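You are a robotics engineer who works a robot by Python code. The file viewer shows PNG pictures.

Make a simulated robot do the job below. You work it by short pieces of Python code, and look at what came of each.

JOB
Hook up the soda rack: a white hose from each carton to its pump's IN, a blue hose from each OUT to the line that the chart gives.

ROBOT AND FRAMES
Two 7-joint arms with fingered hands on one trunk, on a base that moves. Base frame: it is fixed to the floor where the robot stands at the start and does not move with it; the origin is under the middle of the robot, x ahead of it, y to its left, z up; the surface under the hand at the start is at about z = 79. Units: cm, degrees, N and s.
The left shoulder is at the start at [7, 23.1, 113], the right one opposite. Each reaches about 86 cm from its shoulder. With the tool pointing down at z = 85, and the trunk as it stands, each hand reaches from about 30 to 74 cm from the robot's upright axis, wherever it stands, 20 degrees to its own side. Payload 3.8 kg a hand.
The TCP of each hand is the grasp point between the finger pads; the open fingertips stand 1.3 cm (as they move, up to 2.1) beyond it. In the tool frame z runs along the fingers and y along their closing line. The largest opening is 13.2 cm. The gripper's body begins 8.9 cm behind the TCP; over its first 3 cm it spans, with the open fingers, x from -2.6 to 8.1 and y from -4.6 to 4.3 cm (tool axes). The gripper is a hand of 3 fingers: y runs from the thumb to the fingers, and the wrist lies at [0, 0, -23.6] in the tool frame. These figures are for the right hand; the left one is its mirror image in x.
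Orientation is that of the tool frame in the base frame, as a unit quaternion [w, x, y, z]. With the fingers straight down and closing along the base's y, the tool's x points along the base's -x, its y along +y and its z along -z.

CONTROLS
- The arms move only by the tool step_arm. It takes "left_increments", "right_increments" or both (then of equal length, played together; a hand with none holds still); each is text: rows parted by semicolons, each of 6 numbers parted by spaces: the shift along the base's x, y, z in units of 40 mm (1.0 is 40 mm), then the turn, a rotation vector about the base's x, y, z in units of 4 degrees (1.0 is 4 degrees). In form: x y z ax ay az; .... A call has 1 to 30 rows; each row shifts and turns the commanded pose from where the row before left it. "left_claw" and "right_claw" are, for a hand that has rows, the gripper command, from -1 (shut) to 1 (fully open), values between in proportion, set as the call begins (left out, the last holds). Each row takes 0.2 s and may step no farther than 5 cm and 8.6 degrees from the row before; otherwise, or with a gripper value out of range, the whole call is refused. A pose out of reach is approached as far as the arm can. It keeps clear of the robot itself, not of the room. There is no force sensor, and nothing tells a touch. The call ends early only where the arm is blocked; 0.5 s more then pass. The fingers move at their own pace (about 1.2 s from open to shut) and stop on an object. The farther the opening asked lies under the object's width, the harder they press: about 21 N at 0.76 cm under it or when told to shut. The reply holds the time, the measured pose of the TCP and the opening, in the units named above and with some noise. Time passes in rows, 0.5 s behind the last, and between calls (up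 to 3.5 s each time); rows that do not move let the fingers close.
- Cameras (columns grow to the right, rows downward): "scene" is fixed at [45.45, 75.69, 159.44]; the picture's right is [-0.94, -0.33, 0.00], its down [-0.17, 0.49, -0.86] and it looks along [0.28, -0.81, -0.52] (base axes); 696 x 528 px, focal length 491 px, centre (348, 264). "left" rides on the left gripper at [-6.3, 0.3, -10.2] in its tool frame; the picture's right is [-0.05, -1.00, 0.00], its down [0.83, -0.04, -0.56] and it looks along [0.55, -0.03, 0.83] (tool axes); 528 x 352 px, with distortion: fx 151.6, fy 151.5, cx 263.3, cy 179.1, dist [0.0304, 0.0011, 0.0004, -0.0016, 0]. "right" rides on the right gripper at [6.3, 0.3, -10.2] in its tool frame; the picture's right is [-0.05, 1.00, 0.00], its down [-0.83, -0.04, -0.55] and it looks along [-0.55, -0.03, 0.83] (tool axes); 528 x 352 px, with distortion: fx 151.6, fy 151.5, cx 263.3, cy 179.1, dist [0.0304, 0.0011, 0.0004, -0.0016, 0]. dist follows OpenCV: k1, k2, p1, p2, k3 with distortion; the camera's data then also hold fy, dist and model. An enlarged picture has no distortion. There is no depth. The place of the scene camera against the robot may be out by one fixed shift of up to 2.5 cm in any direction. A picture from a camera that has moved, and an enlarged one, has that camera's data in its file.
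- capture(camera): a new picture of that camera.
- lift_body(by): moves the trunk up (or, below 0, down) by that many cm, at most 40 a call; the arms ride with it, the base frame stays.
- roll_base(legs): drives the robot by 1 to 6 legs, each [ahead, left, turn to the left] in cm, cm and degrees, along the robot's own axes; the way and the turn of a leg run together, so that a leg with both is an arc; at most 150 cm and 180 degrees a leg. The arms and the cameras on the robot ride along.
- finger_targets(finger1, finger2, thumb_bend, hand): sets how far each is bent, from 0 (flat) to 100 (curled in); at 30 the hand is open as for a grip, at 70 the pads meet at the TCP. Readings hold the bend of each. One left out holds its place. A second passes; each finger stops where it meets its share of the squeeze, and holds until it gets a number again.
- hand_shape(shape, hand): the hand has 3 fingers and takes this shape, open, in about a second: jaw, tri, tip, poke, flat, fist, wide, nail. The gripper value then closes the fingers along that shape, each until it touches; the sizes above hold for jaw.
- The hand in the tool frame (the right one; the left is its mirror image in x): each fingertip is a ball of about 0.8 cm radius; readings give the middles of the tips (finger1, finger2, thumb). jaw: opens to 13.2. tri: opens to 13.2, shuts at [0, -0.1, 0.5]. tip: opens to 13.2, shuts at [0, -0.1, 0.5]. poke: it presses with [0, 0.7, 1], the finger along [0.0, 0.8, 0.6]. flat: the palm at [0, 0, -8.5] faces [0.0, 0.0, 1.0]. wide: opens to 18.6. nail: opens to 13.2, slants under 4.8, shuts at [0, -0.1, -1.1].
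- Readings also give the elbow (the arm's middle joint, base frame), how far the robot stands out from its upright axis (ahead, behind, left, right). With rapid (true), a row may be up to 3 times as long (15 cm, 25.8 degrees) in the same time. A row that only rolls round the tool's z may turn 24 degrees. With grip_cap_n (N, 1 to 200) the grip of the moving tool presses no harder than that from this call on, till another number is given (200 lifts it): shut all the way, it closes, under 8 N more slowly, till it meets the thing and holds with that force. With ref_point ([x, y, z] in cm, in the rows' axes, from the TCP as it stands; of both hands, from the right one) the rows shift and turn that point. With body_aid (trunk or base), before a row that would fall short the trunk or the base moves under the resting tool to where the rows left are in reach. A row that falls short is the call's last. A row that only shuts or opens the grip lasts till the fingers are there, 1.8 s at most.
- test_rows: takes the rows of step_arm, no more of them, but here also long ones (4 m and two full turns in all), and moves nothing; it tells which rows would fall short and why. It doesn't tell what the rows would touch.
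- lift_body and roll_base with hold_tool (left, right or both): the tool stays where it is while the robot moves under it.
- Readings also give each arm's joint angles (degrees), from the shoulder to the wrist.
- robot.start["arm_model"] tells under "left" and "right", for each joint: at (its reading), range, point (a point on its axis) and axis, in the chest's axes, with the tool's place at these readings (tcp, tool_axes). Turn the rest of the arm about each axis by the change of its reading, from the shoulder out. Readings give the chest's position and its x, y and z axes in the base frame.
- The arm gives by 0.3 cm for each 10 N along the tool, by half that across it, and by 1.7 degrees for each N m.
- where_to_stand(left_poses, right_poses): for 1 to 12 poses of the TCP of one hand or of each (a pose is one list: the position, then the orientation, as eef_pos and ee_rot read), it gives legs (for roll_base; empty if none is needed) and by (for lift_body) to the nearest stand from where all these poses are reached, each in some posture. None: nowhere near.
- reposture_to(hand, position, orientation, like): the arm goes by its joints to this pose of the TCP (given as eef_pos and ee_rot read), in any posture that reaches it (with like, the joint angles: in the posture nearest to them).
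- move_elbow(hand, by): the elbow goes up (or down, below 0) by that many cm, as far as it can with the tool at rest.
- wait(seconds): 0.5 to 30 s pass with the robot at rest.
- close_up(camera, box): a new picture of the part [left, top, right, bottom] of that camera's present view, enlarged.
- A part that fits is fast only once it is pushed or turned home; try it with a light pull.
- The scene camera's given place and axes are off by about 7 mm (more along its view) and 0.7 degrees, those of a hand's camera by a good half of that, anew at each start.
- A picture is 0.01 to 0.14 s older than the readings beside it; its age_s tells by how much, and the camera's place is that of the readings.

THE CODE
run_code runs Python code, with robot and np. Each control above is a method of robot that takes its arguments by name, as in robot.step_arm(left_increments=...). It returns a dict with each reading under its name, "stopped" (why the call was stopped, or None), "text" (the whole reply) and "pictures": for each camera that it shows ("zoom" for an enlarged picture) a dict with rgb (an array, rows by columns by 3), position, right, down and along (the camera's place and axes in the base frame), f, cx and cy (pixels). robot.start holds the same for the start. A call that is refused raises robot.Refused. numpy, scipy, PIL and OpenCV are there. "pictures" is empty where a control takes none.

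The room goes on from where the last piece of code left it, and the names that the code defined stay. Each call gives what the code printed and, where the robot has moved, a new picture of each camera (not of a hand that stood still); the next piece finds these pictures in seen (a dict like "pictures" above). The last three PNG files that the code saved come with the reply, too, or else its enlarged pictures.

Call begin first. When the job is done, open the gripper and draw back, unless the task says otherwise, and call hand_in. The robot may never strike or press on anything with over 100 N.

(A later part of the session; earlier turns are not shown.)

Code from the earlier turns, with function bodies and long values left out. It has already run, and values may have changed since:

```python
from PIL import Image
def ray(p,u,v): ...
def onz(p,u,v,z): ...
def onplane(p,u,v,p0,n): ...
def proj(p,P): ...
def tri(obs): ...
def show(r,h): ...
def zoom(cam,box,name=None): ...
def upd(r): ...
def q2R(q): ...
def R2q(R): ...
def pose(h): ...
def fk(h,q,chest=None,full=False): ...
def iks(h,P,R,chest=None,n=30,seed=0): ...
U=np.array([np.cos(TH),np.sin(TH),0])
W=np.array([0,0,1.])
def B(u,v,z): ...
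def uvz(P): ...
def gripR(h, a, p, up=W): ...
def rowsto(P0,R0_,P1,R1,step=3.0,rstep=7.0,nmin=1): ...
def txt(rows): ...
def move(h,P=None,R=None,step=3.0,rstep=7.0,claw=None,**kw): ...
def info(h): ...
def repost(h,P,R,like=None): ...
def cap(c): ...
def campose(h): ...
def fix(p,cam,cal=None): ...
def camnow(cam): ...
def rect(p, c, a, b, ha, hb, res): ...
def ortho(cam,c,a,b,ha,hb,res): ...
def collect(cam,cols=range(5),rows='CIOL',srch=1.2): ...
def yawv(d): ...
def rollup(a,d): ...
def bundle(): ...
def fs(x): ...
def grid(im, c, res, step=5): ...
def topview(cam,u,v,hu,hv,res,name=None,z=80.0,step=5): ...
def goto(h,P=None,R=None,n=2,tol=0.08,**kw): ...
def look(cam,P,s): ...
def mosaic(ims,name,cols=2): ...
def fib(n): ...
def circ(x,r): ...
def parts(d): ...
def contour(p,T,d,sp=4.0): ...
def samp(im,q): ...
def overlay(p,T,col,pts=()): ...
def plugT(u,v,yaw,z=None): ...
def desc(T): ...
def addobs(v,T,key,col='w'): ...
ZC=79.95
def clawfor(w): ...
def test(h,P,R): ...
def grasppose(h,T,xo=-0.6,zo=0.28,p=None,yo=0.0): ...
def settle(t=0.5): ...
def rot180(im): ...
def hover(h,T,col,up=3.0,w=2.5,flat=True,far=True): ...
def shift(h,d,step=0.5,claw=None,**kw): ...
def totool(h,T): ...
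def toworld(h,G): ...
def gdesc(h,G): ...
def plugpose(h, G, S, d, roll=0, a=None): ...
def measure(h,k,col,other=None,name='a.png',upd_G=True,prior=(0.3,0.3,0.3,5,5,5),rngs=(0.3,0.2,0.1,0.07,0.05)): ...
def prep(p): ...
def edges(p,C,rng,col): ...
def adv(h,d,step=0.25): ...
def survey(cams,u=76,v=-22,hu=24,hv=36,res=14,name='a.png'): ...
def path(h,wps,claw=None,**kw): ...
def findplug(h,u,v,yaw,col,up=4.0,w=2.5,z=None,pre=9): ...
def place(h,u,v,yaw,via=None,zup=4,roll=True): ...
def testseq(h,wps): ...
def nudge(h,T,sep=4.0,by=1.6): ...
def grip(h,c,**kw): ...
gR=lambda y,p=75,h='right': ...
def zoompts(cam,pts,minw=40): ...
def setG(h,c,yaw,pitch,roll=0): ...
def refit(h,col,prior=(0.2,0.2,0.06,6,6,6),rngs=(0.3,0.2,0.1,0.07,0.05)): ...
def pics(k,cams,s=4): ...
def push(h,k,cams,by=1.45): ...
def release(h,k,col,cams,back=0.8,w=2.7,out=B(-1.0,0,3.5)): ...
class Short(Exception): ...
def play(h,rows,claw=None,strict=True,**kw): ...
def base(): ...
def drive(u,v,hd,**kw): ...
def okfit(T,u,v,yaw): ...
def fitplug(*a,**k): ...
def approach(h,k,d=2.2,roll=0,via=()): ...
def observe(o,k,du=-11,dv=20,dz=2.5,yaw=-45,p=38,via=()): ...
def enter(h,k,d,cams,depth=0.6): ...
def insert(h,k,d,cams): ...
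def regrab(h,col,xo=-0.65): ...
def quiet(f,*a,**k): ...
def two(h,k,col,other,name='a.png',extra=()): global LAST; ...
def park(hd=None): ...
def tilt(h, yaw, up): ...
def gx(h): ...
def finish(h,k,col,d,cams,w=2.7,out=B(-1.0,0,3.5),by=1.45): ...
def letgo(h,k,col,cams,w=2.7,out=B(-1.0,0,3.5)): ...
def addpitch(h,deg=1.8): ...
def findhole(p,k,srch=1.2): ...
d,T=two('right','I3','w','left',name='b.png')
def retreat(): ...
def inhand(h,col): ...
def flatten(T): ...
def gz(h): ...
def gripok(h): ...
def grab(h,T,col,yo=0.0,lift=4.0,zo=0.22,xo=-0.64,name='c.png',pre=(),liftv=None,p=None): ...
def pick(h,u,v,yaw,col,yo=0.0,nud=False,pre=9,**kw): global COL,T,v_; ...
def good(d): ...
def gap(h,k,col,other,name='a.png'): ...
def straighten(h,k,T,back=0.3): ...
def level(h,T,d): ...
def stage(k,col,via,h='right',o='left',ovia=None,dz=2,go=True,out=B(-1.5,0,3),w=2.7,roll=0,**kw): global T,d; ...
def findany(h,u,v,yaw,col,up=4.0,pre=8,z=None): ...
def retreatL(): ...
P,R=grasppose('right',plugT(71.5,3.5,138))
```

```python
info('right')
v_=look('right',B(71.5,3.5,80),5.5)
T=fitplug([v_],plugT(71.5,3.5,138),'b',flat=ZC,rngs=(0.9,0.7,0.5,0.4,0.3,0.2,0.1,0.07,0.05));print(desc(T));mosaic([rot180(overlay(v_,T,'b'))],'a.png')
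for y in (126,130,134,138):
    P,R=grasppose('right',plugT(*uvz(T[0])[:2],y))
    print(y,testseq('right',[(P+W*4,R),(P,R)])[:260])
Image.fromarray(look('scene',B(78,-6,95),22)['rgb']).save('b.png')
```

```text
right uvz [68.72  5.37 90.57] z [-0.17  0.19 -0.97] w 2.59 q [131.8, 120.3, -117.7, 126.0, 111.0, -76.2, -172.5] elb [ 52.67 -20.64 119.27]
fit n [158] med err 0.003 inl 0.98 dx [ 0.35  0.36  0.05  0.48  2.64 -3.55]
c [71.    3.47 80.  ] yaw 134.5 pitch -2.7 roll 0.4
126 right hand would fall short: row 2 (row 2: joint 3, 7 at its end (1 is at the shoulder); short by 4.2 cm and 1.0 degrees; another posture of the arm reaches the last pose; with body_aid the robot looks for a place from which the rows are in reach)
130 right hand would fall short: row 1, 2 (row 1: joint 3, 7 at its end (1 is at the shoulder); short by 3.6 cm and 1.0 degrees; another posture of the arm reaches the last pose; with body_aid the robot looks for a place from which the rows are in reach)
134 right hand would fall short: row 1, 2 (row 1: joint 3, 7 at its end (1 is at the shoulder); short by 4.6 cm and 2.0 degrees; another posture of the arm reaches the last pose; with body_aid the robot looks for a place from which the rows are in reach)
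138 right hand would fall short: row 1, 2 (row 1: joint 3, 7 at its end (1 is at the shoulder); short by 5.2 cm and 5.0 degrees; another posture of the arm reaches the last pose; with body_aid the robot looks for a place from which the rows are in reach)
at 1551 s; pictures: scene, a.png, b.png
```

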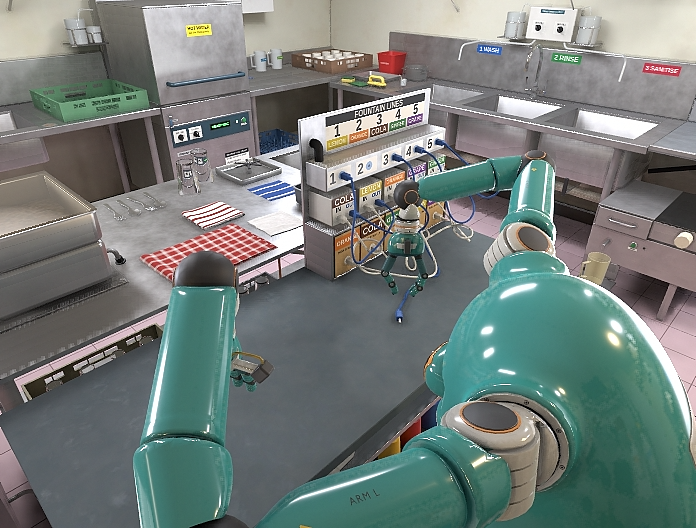

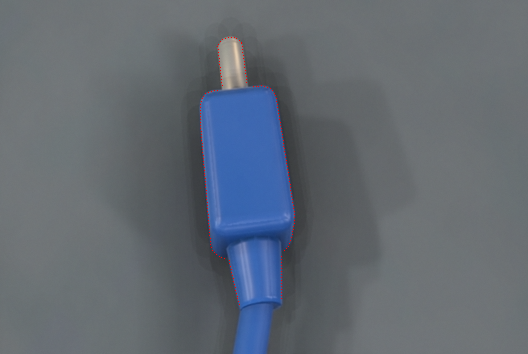

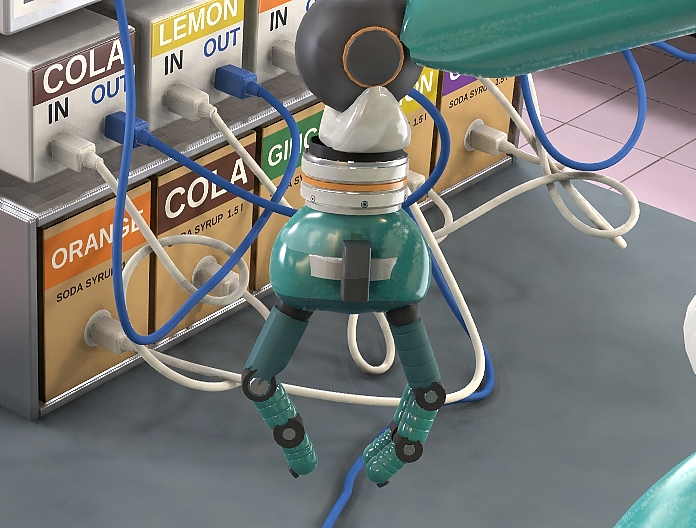

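```python
drive(23.6,16,24,hold_tool='right');info('right')
for y in (134,138):
    P,R=grasppose('right',plugT(*uvz(T[0])[:2],y))
    print(y,testseq('right',[(P+W*4,R),(P,R)])[:260])
Image.fromarray(look('scene',B(78,-6,95),22)['rgb']).save('b.png')
```

```text
base [23.8 15.6 24.1]
right uvz [68.72  5.19 90.48] z [-0.17  0.19 -0.97] w 2.59 q [131.9, 100.9, -115.9, 127.3, 113.4, -65.4, -155.8] elb [ 61.26 -25.38 122.04]
134 every row is in reach
138 every row is in reach
at 1554 s; pictures: scene, left, b.png
```

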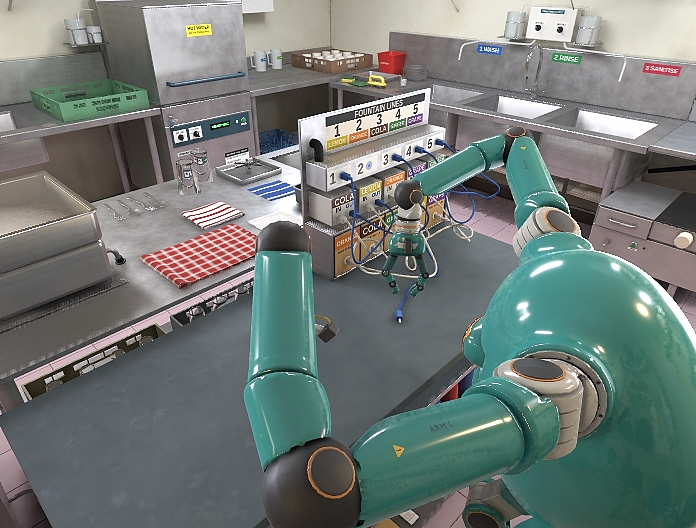

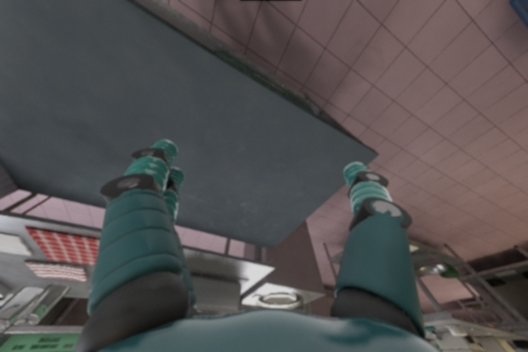

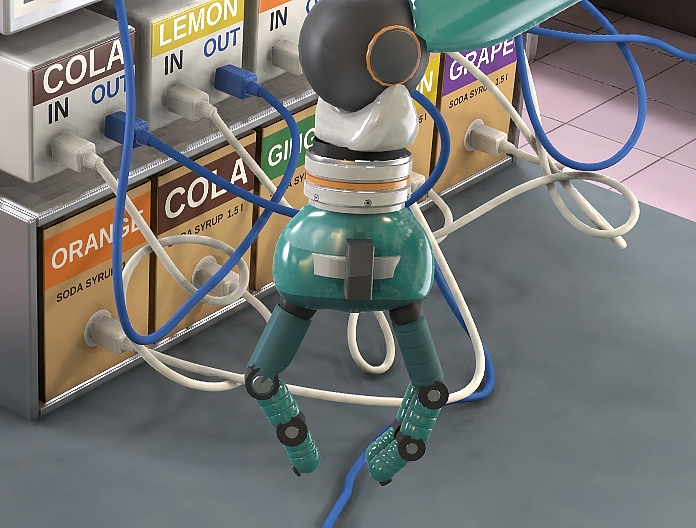

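```python
print(pick('right',71,3.47,134.5,'b',yo=0.05,xo=-0.64,pre=0,liftv=B(-0.8,0,4)),gx('right'),gz('right'));info('right')
Image.fromarray(look('scene',B(78,-6,92),22)['rgb']).save('b.png')
```

```text
right uvz [71.31  3.12 84.69] z [-0.18  0.18 -0.97] w 2.4 q [122.8, 98.1, -118.2, 120.6, 111.3, -58.6, -166.0] elb [ 62.55 -24.39 120.76]
fit n [119] med err 0.005 inl 1.00 dx [-0.02 -0.01  0.08  0.11  3.77 -0.04]
c [71.02  3.46 80.03] yaw 134.5 pitch -3.8 roll 0.1
at grasp err [ 0.29  0.16 -0.16] 1.0 101
w 1.09 [[1.18, 1.5, 0.44], [-1.19, 1.44, 0.6], [-0.01, -1.32, 0.4]]
w 1.1 grip c [ 0.81  0.12 -0.31] yaw -11.7 pitch -1.4 roll -2.0 1.0
True 0.8131477382314998 -0.30827271951387236
right uvz [70.8   3.05 84.61] z [-0.18  0.19 -0.97] w 1.1 q [120.5, 99.1, -115.9, 122.3, 109.8, -58.3, -164.9] elb [ 61.8  -25.1  120.57]
at 1563 s; pictures: scene, right, c.png, b.png
```

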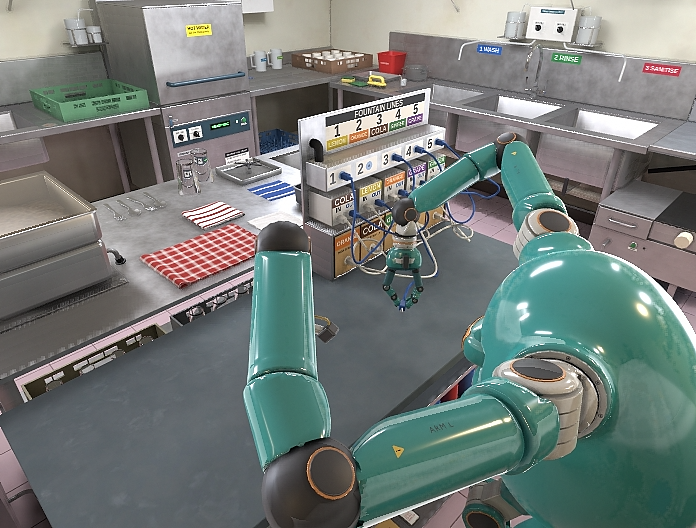

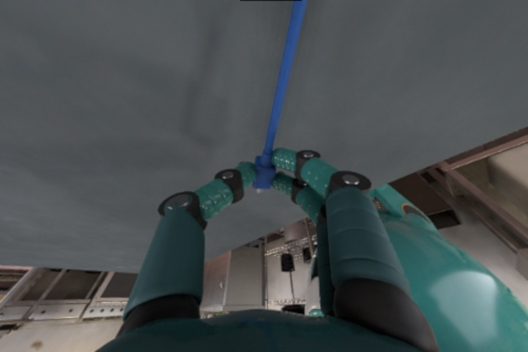

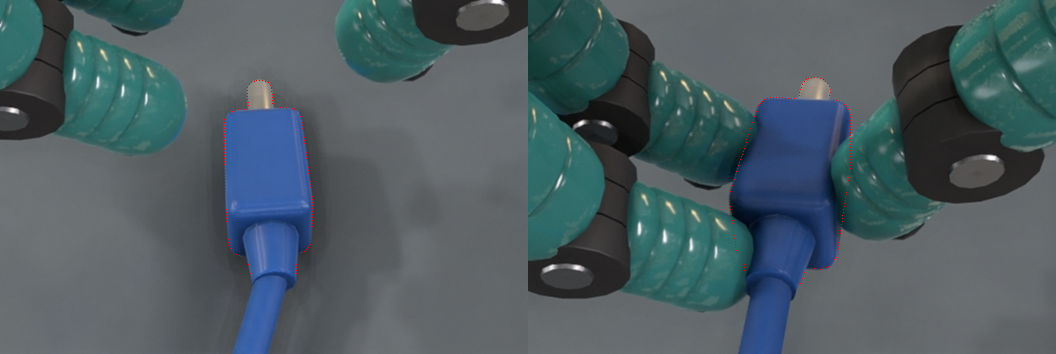

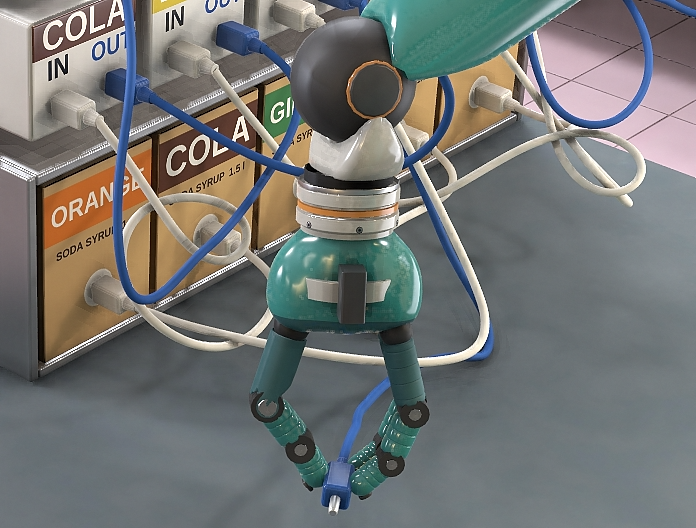

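```python
h='right';addpitch(h,2.5)
wp=[(B(63,-1,85),gR(122),1.5)]
t=testseq(h,[(a,b) for a,b,c in wp]);print(t)
if 'every row' not in t: raise Short()
path(h,wp);settle()
drive(23.6,6,24,hold_tool='right');info('right');info('left')
wp=[(B(60,-13,87),gR(105),1.5),(B(62,-17,98),gR(70),1.5),(B(68,-17,110),gR(25,72),1.5)]
t=testseq(h,[(a,b) for a,b,c in wp]);print(t)
if 'every row' not in t: raise Short()
path(h,wp);settle(1.0);info(h)
Image.fromarray(rot180(cap('right')['rgb'])).resize((1056,704),Image.LANCZOS).save('c.png')
Image.fromarray(look('scene',B(80,-15,92),24)['rgb']).save('b.png')
```

```text
every row is in reach
base [23.2  5.8 24.1]
right uvz [63.17 -1.09 84.92] z [-0.14  0.21 -0.97] w 1.12 q [119.3, 94.8, -112.6, 138.6, 96.6, -52.2, -127.3] elb [ 63.8  -32.82 120.79]
left uvz [ 53.56  46.19 104.96] z [ 0.08  0.04 -1.  ] w 13.1 q [104.9, 81.4, -51.6, 116.1, 106.2, -103.8, -26.9] elb [ 28.08  61.59 119.25]
every row is in reach
right uvz [ 67.94 -16.91 110.01] z [ 0.28  0.13 -0.95] w 1.11 q [-44.4, 93.6, 107.1, 127.1, 113.8, -100.4, -51.4] elb [ 48.94 -43.27 118.53]
at 1577 s; pictures: scene, right, left, c.png, b.png
```

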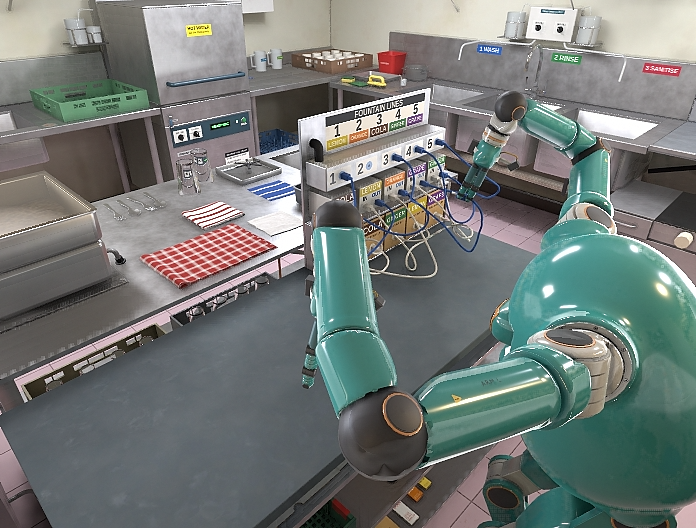

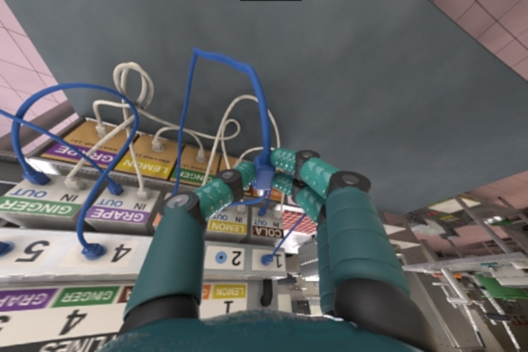

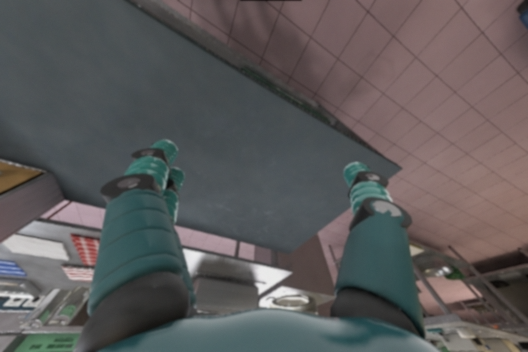

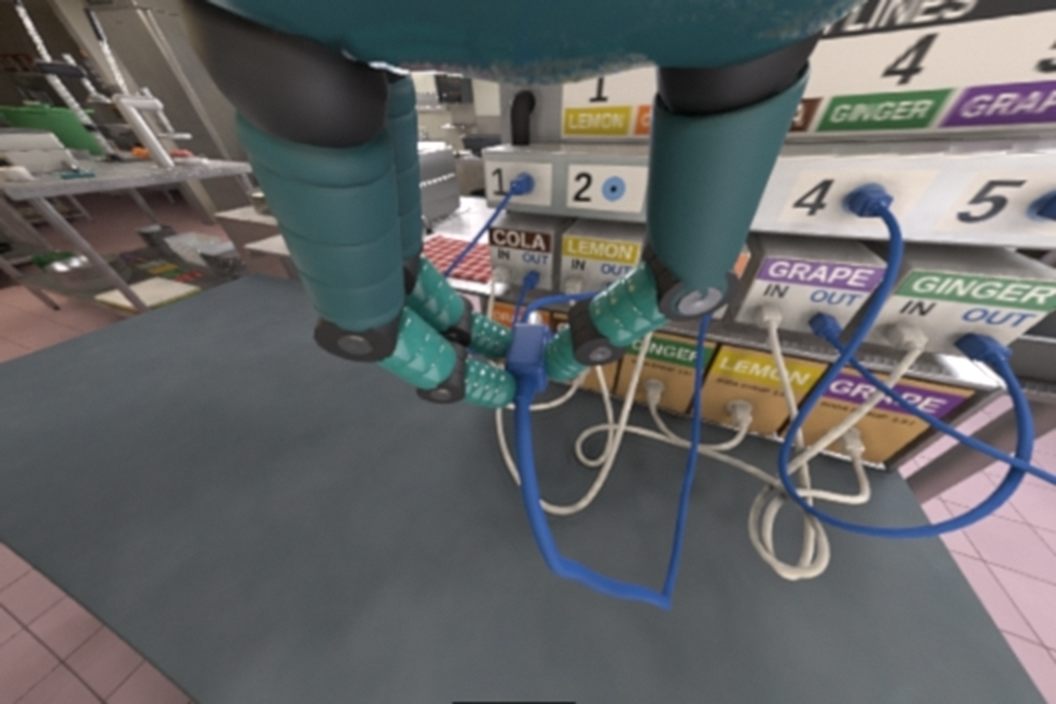

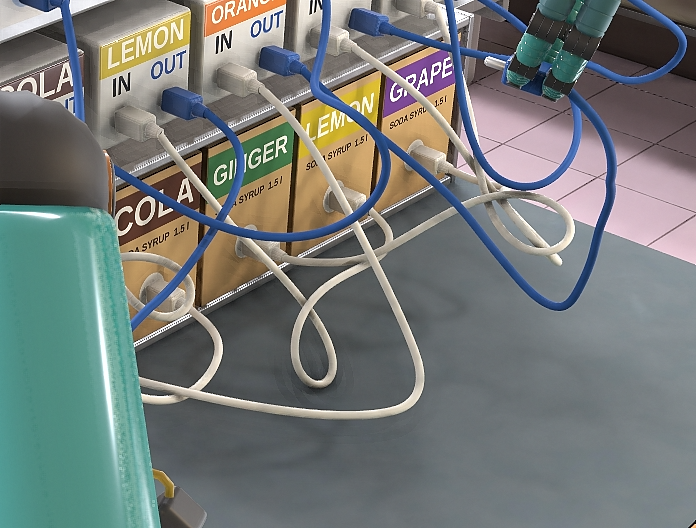

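```python
via=[(B(77,-16,113),gR(12,70),2),(B(86,-15,113),gR(8),1.5)]
stage('L1','b',via,dz=5,yaw=-50,go=False)
```

```text
right uvz [ 93.76 -14.99 110.7 ] z [ 0.24  0.05 -0.97] w 1.11 q [-45.2, 130.9, 87.3, 62.8, 101.4, -94.9, -69.6] elb [ 63.06 -28.89 123.69]
left uvz [ 88.73   5.36 114.92] z [ 0.51 -0.61 -0.61] w 13.1 q [123.7, 11.9, -45.8, 46.1, 88.6, -64.3, -104.6] elb [ 52.75  33.23 117.72]
right hole [ 0.   -0.02 -0.14]; left hole [ 0.   -0.12  0.04]; mono [ 2.33 -0.   -0.12] 0.96 45
   0 0.92 115 [ 2.3  -0.01 -0.12]
   -0.2 0.74 80 [ 2.47  0.04 -0.39]
   0.2 0.92 115 [ 2.3  -0.01 -0.12]
   -0.4 0.77 66 [ 2.6   0.05 -0.39]
grip c [ 0.87  0.14 -0.45] yaw -10.0 pitch 4.3 roll -2.2 | world c [ 94.74 -14.62 109.81] yaw 1.2 pitch 3.5 roll -2.3
hole-tip [ 2.3  -0.01 -0.12]
right hole [ 0.   -0.02  0.05]; left hole [ 0.   -0.13  0.04]; mono [ 1.97 -0.04  0.18] 0.96 49
   0 0.82 62 [ 1.99 -0.03  0.15]
   -0.2 0.93 116 [ 2.28 -0.02 -0.06]
   0.2 0.87 62 [ 1.91 -0.04  0.23]
   -0.4 0.94 116 [ 2.28 -0.02 -0.06]
grip c [ 0.89  0.12 -0.17] yaw -10.2 pitch 4.3 roll -1.9 | world c [ 94.75 -14.57 110.08] yaw 0.6 pitch 0.7 roll -1.9
hole-tip [ 2.28 -0.02 -0.06]
NOT INSERTED
at 1589 s; pictures: scene, right, left, b.png
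```

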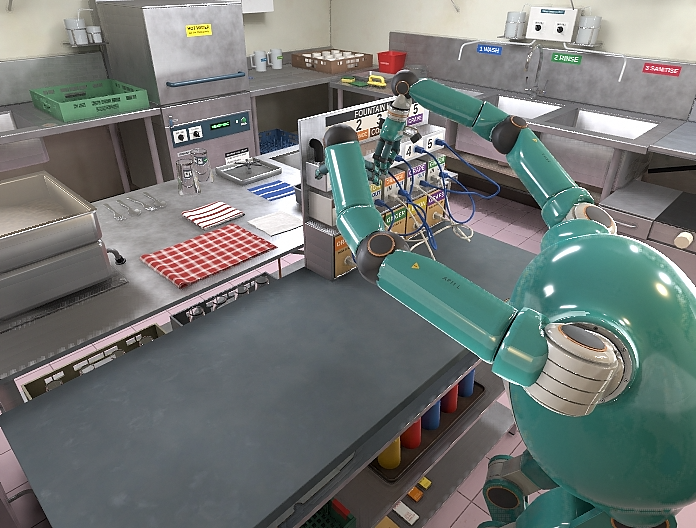

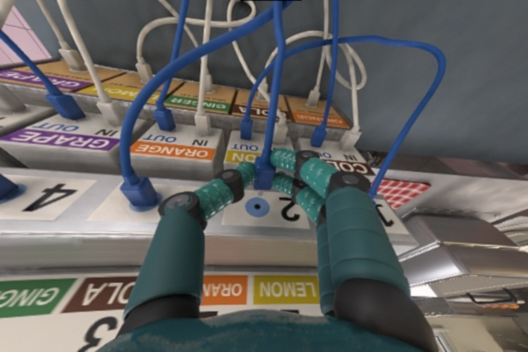

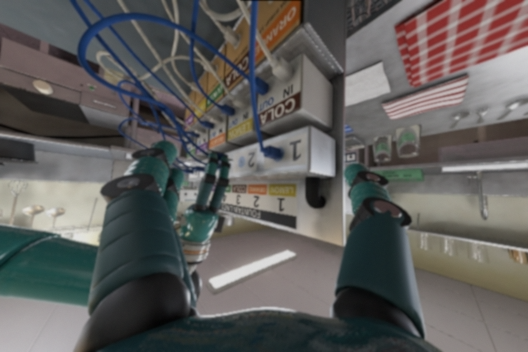

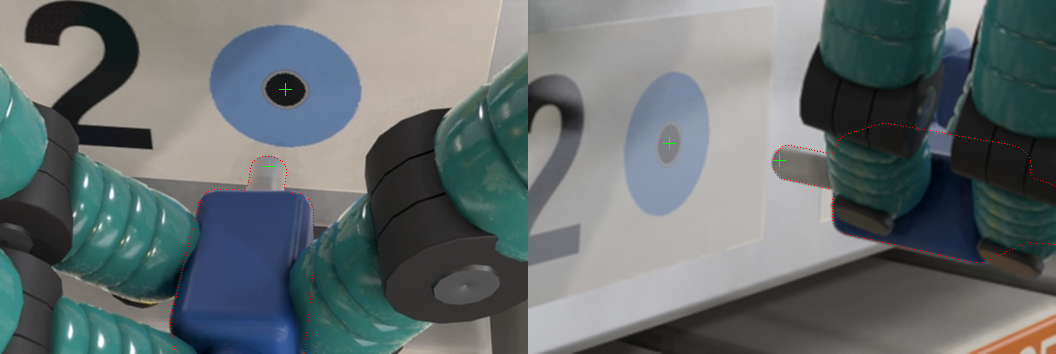

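```python
P,R=pose('right');t=testseq('right',[(P+U*4.8,R)]);print(t)
if 'every row' in t: print('DONE',finish('right','L1','b',d,['right','left'],out=B(-1.5,0,3),w=2.7))
info('right')
```

```text
right hand would fall short: row 1 (row 1: joint 2 at its end (1 is at the shoulder); short by 0.4 cm and 0.0 degrees; another posture of the arm reaches the last pose; with body_aid the robot looks for a place from which the rows are in reach)
right uvz [ 93.82 -14.88 110.76] z [ 0.19  0.05 -0.98] w 1.12 q [-46.1, 133.8, 87.5, 57.2, 102.6, -97.5, -71.6] elb [ 63.66 -27.26 123.74]
at 1589 s; pictures: scene
```

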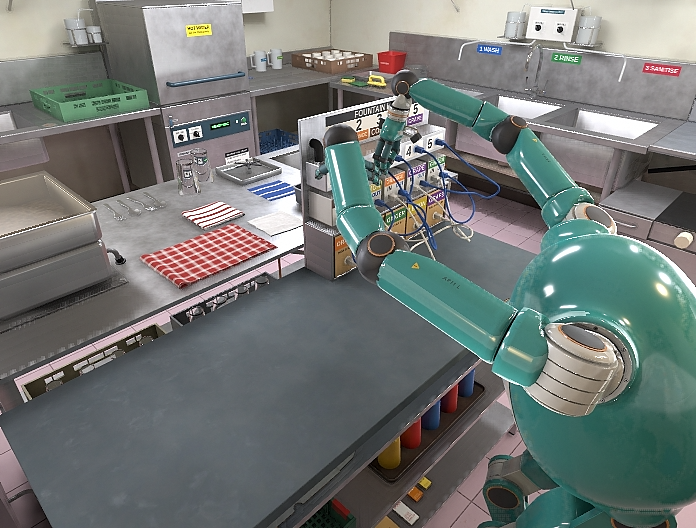

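```python
shift('right',-U*2.5,0.7);shift('left',B(-3,2,1),1.5)
drive(23.9,11,24,hold_tool='both');info('right');info('left')
P,R=pose('right')
for ex in (7.3,8,9): print(ex,testseq('right',[(P+U*ex,R)])[:160])
```

```text
base [24.1 11.2 24. ]
right uvz [ 91.49 -14.8  110.88] z [ 0.19  0.04 -0.98] w 1.12 q [-45.7, 123.4, 89.5, 67.5, 101.4, -99.8, -71.4] elb [ 61.78 -27.29 122.99]
left uvz [ 85.7    7.37 116.  ] z [ 0.51 -0.6  -0.61] w 13.1 q [123.7, 14.1, -48.2, 58.7, 86.0, -63.9, -92.4] elb [ 53.07  39.73 117.93]
7.3 every row is in reach
8 every row is in reach
9 right hand would fall short: row 1 (row 1: joint 2 at its end (1 is at the shoulder); short by 1.1 cm and 0.0 degrees; another posture of the arm reaches the la
at 1593 s; pictures: scene, right, left
```

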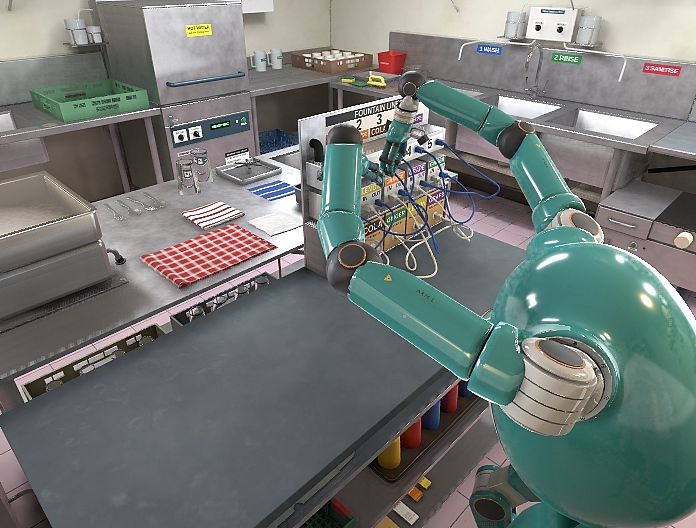

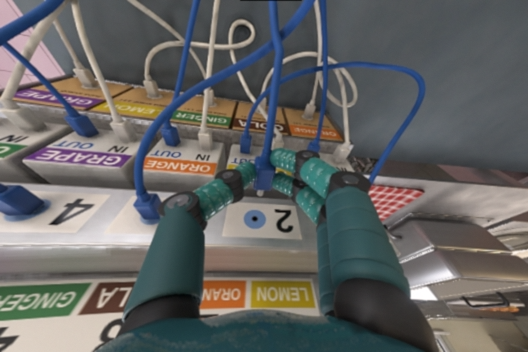

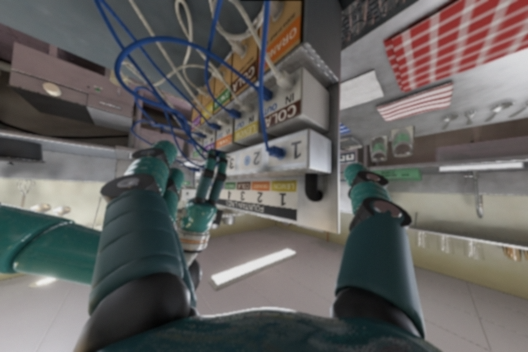

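```python
shift('right',U*2.35,0.6);shift('left',B(2,-2,-1),1.5);settle()
stage('L1','b',None,go=False)
P,R=pose('right');t=testseq('right',[(P+U*(d@U+2.3),R)]);print(t,good(d))
```

```text
right hole [0.   0.06 0.01]; left hole [ 0.   -0.14 -0.02]; mono [ 2.58 -0.02 -0.15] 0.88 49
   0 0.96 114 [ 2.43 -0.04 -0.02]
   -0.2 0.74 70 [ 2.77 -0.   -0.3 ]
   0.2 0.96 114 [ 2.43 -0.04 -0.02]
   -0.4 0.74 62 [ 2.79  0.   -0.32]
grip c [ 0.76  0.16 -0.33] yaw -10.1 pitch 4.5 roll -2.3 | world c [ 94.6  -14.49 110.  ] yaw 0.8 pitch 0.6 roll -2.5
hole-tip [ 2.43 -0.04 -0.02]
NOT INSERTED
every row is in reach True
at 1596 s; pictures: scene, right, left, b.png
```

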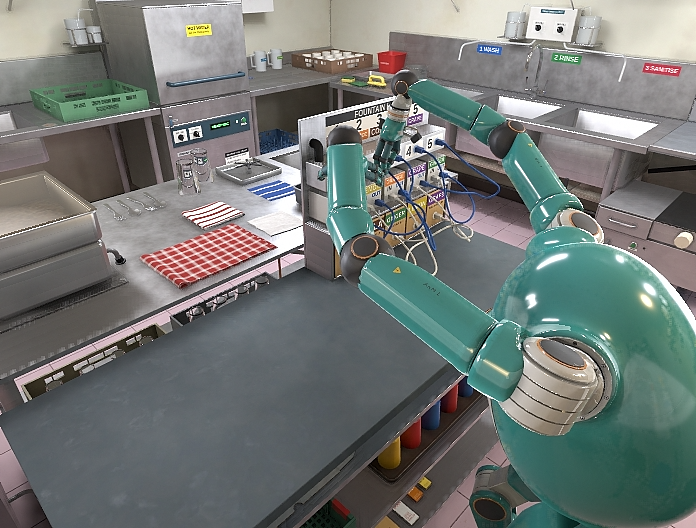

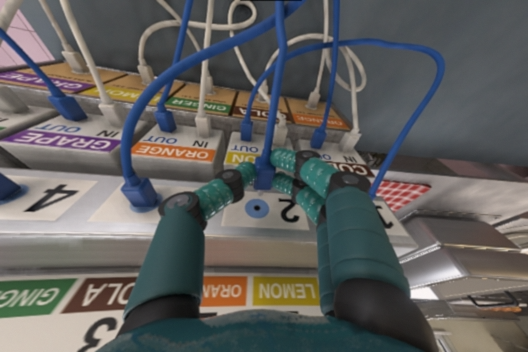

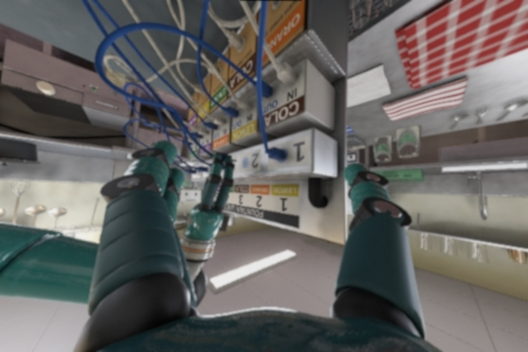

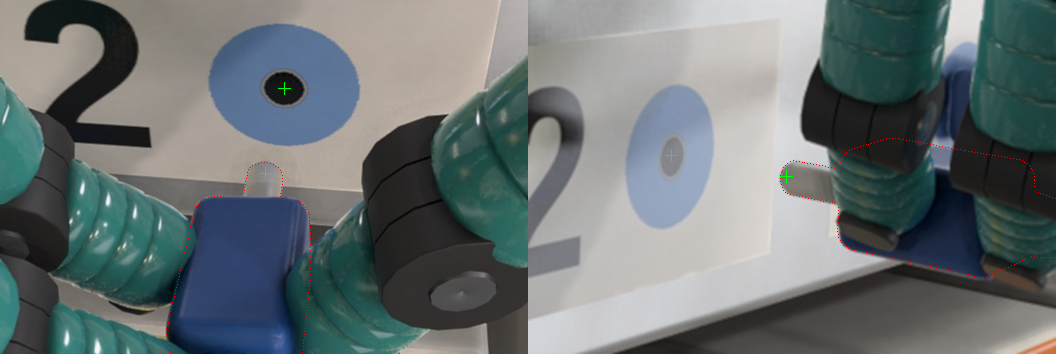

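```python
print('DONE',finish('right','L1','b',d,['right','left'],out=B(-1.5,0,3),w=2.7));info('right')
```

```text
asked [ 3.03 -0.04 -0.02] got [ 2.75  0.02 -0.1 ]
push 1.45 got [ 1.07 -0.13  0.16]
pull got -0.14
w 2.9 [[1.15, 2.15, 0.49], [-1.16, 2.19, 0.52], [0.06, -2.31, 0.45]]
right gap [-0.05  0.09  0.01] 0.98 102
left gap [-0.12  0.01  0.06] 0.87 98
DONE True
right uvz [ 95.82 -14.72 113.71] z [ 0.19  0.05 -0.98] w 2.9 q [-43.5, 136.5, 86.4, 41.4, 100.5, -102.3, -84.5] elb [ 64.72 -20.91 124.54]
at 1607 s; pictures: scene, right, a.png
```

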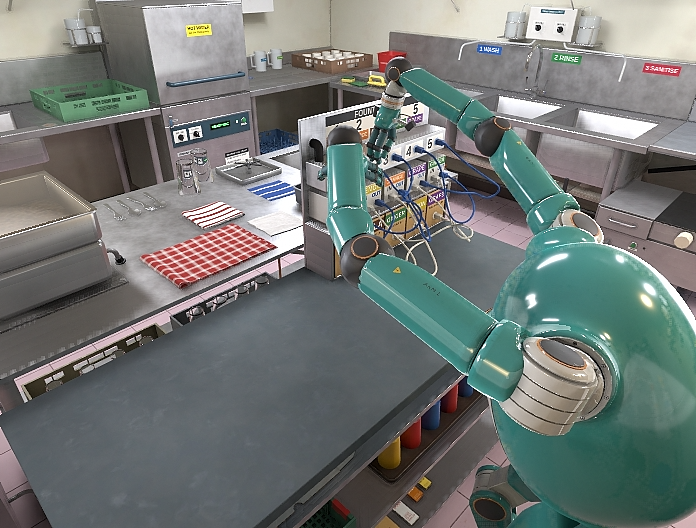

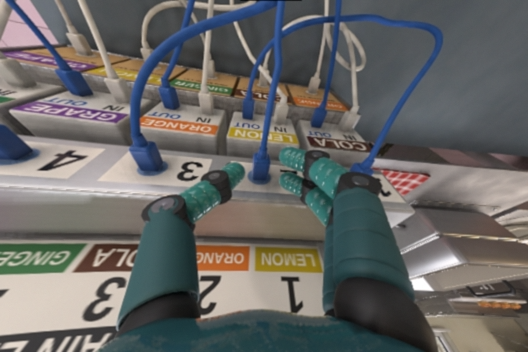

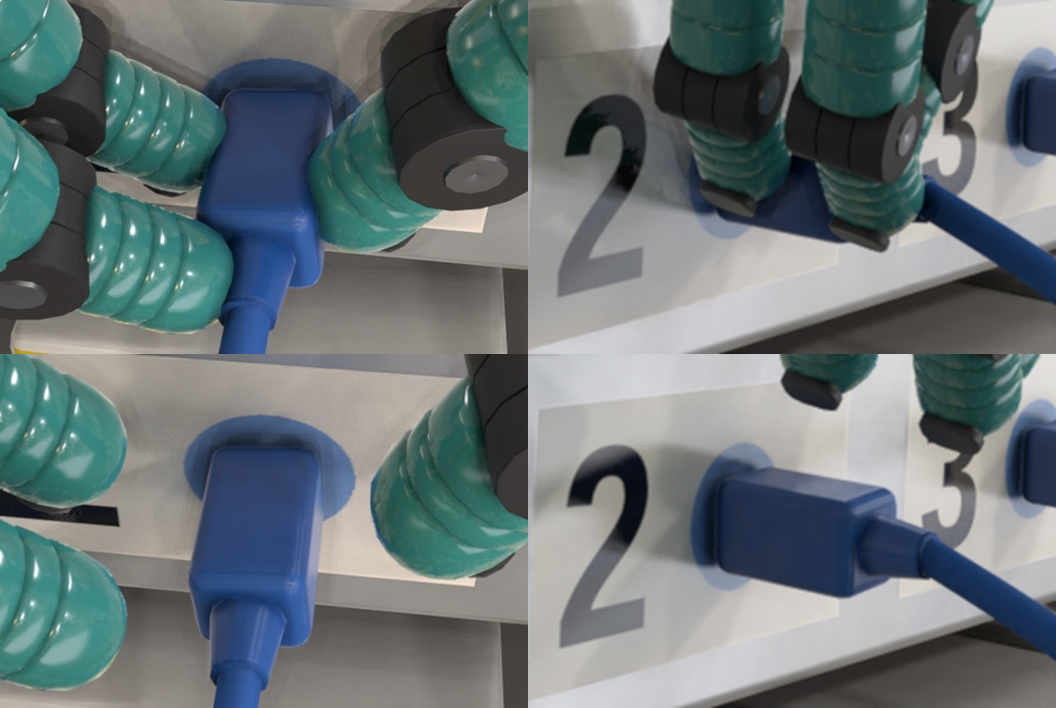

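```python
retreatL();park();grip('right',1)
drive(8,-12,10)
Image.fromarray(look('scene',B(92,-24,99),36)['rgb']).resize((1392,1056),Image.LANCZOS).save('a.png')
info('right');info('left')
```

```text
w 13.03 [[1.24, 7.46, 0.44], [-1.2, 7.42, 0.48], [0.01, -7.54, 0.3]]
base [  8.1 -12.4  10.2]
right uvz [ 55.43 -27.93 105.17] z [ 0.09  0.01 -1.  ] w 13.11 q [-43.7, 134.0, 90.5, 106.7, 112.7, -92.1, -35.2] elb [ 38.64 -53.8  124.68]
left uvz [ 47.09  19.08 105.14] z [ 0.08  0.02 -1.  ] w 13.1 q [107.5, 80.9, -52.3, 115.7, 107.0, -104.6, -26.6] elb [ 26.83  40.48 118.88]
at 1621 s; pictures: scene, right, left, a.png
```

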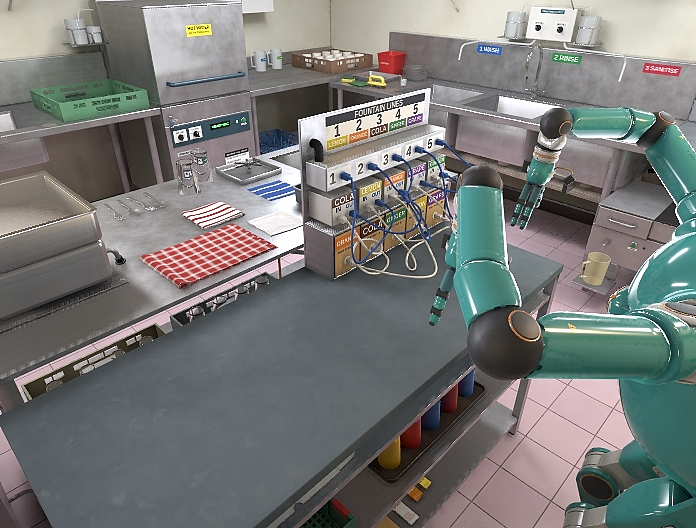

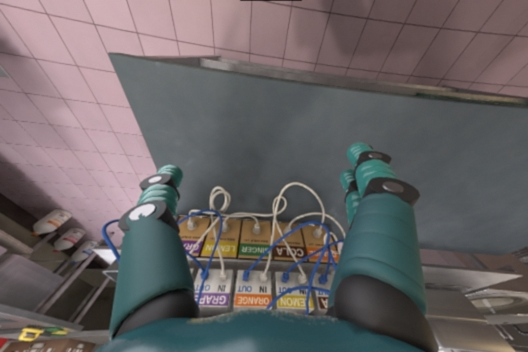

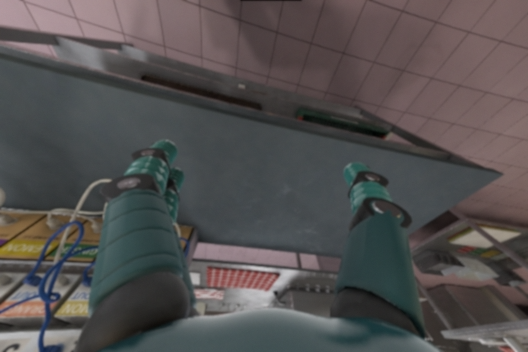

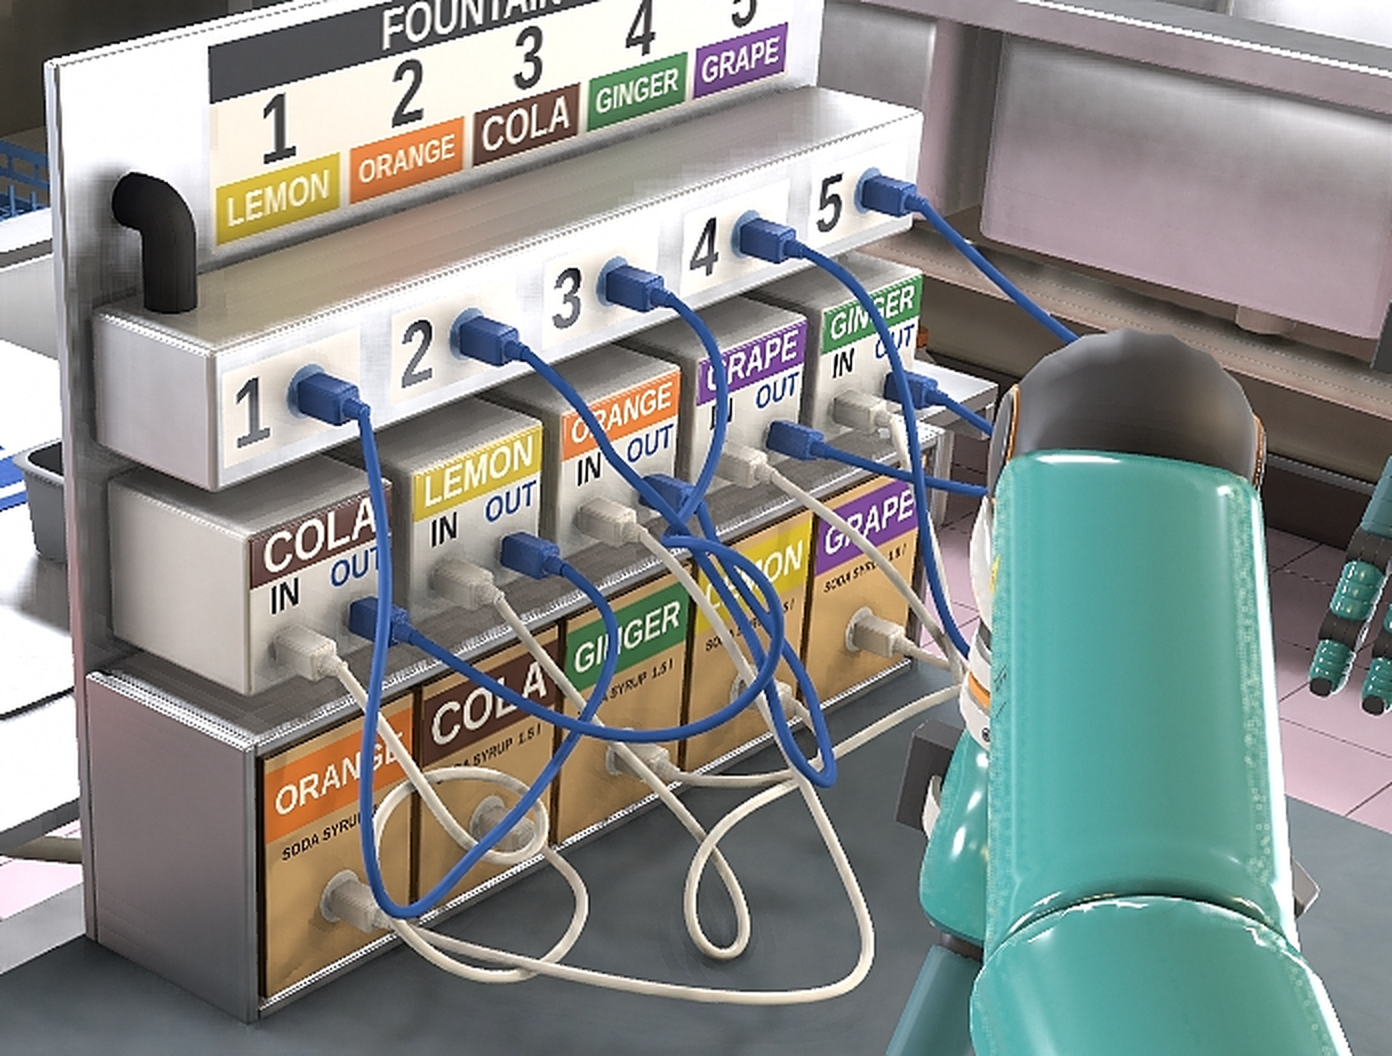

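```python
wp=[(B(62,-25,106),gR(0,48),3)]
t=testseq('right',[(a,b) for a,b,c in wp]);print(t)
if 'every row' in t: path('right',wp)
wp=[(B(40,30,98),None,3)]
t=testseq('left',[(a,pose('left')[1]) for a,b,c in wp]);print(t)
if 'every row' in t: path('left',wp)
settle(1.0)
v=look('right',B(92,-26,97),34)
Image.fromarray(rot180(v['rgb'])).resize((1584,1056),Image.LANCZOS).save('a.png')
Image.fromarray(look('scene',B(90,-38,96),24)['rgb']).resize((1392,1056),Image.LANCZOS).save('b.png')
Image.fromarray(look('scene',B(92,-12,95),20)['rgb']).resize((1392,1056),Image.LANCZOS).save('c.png')
```

```text
every row is in reach
every row is in reach
at 1626 s; pictures: scene, right, left, a.png, b.png, c.png
```

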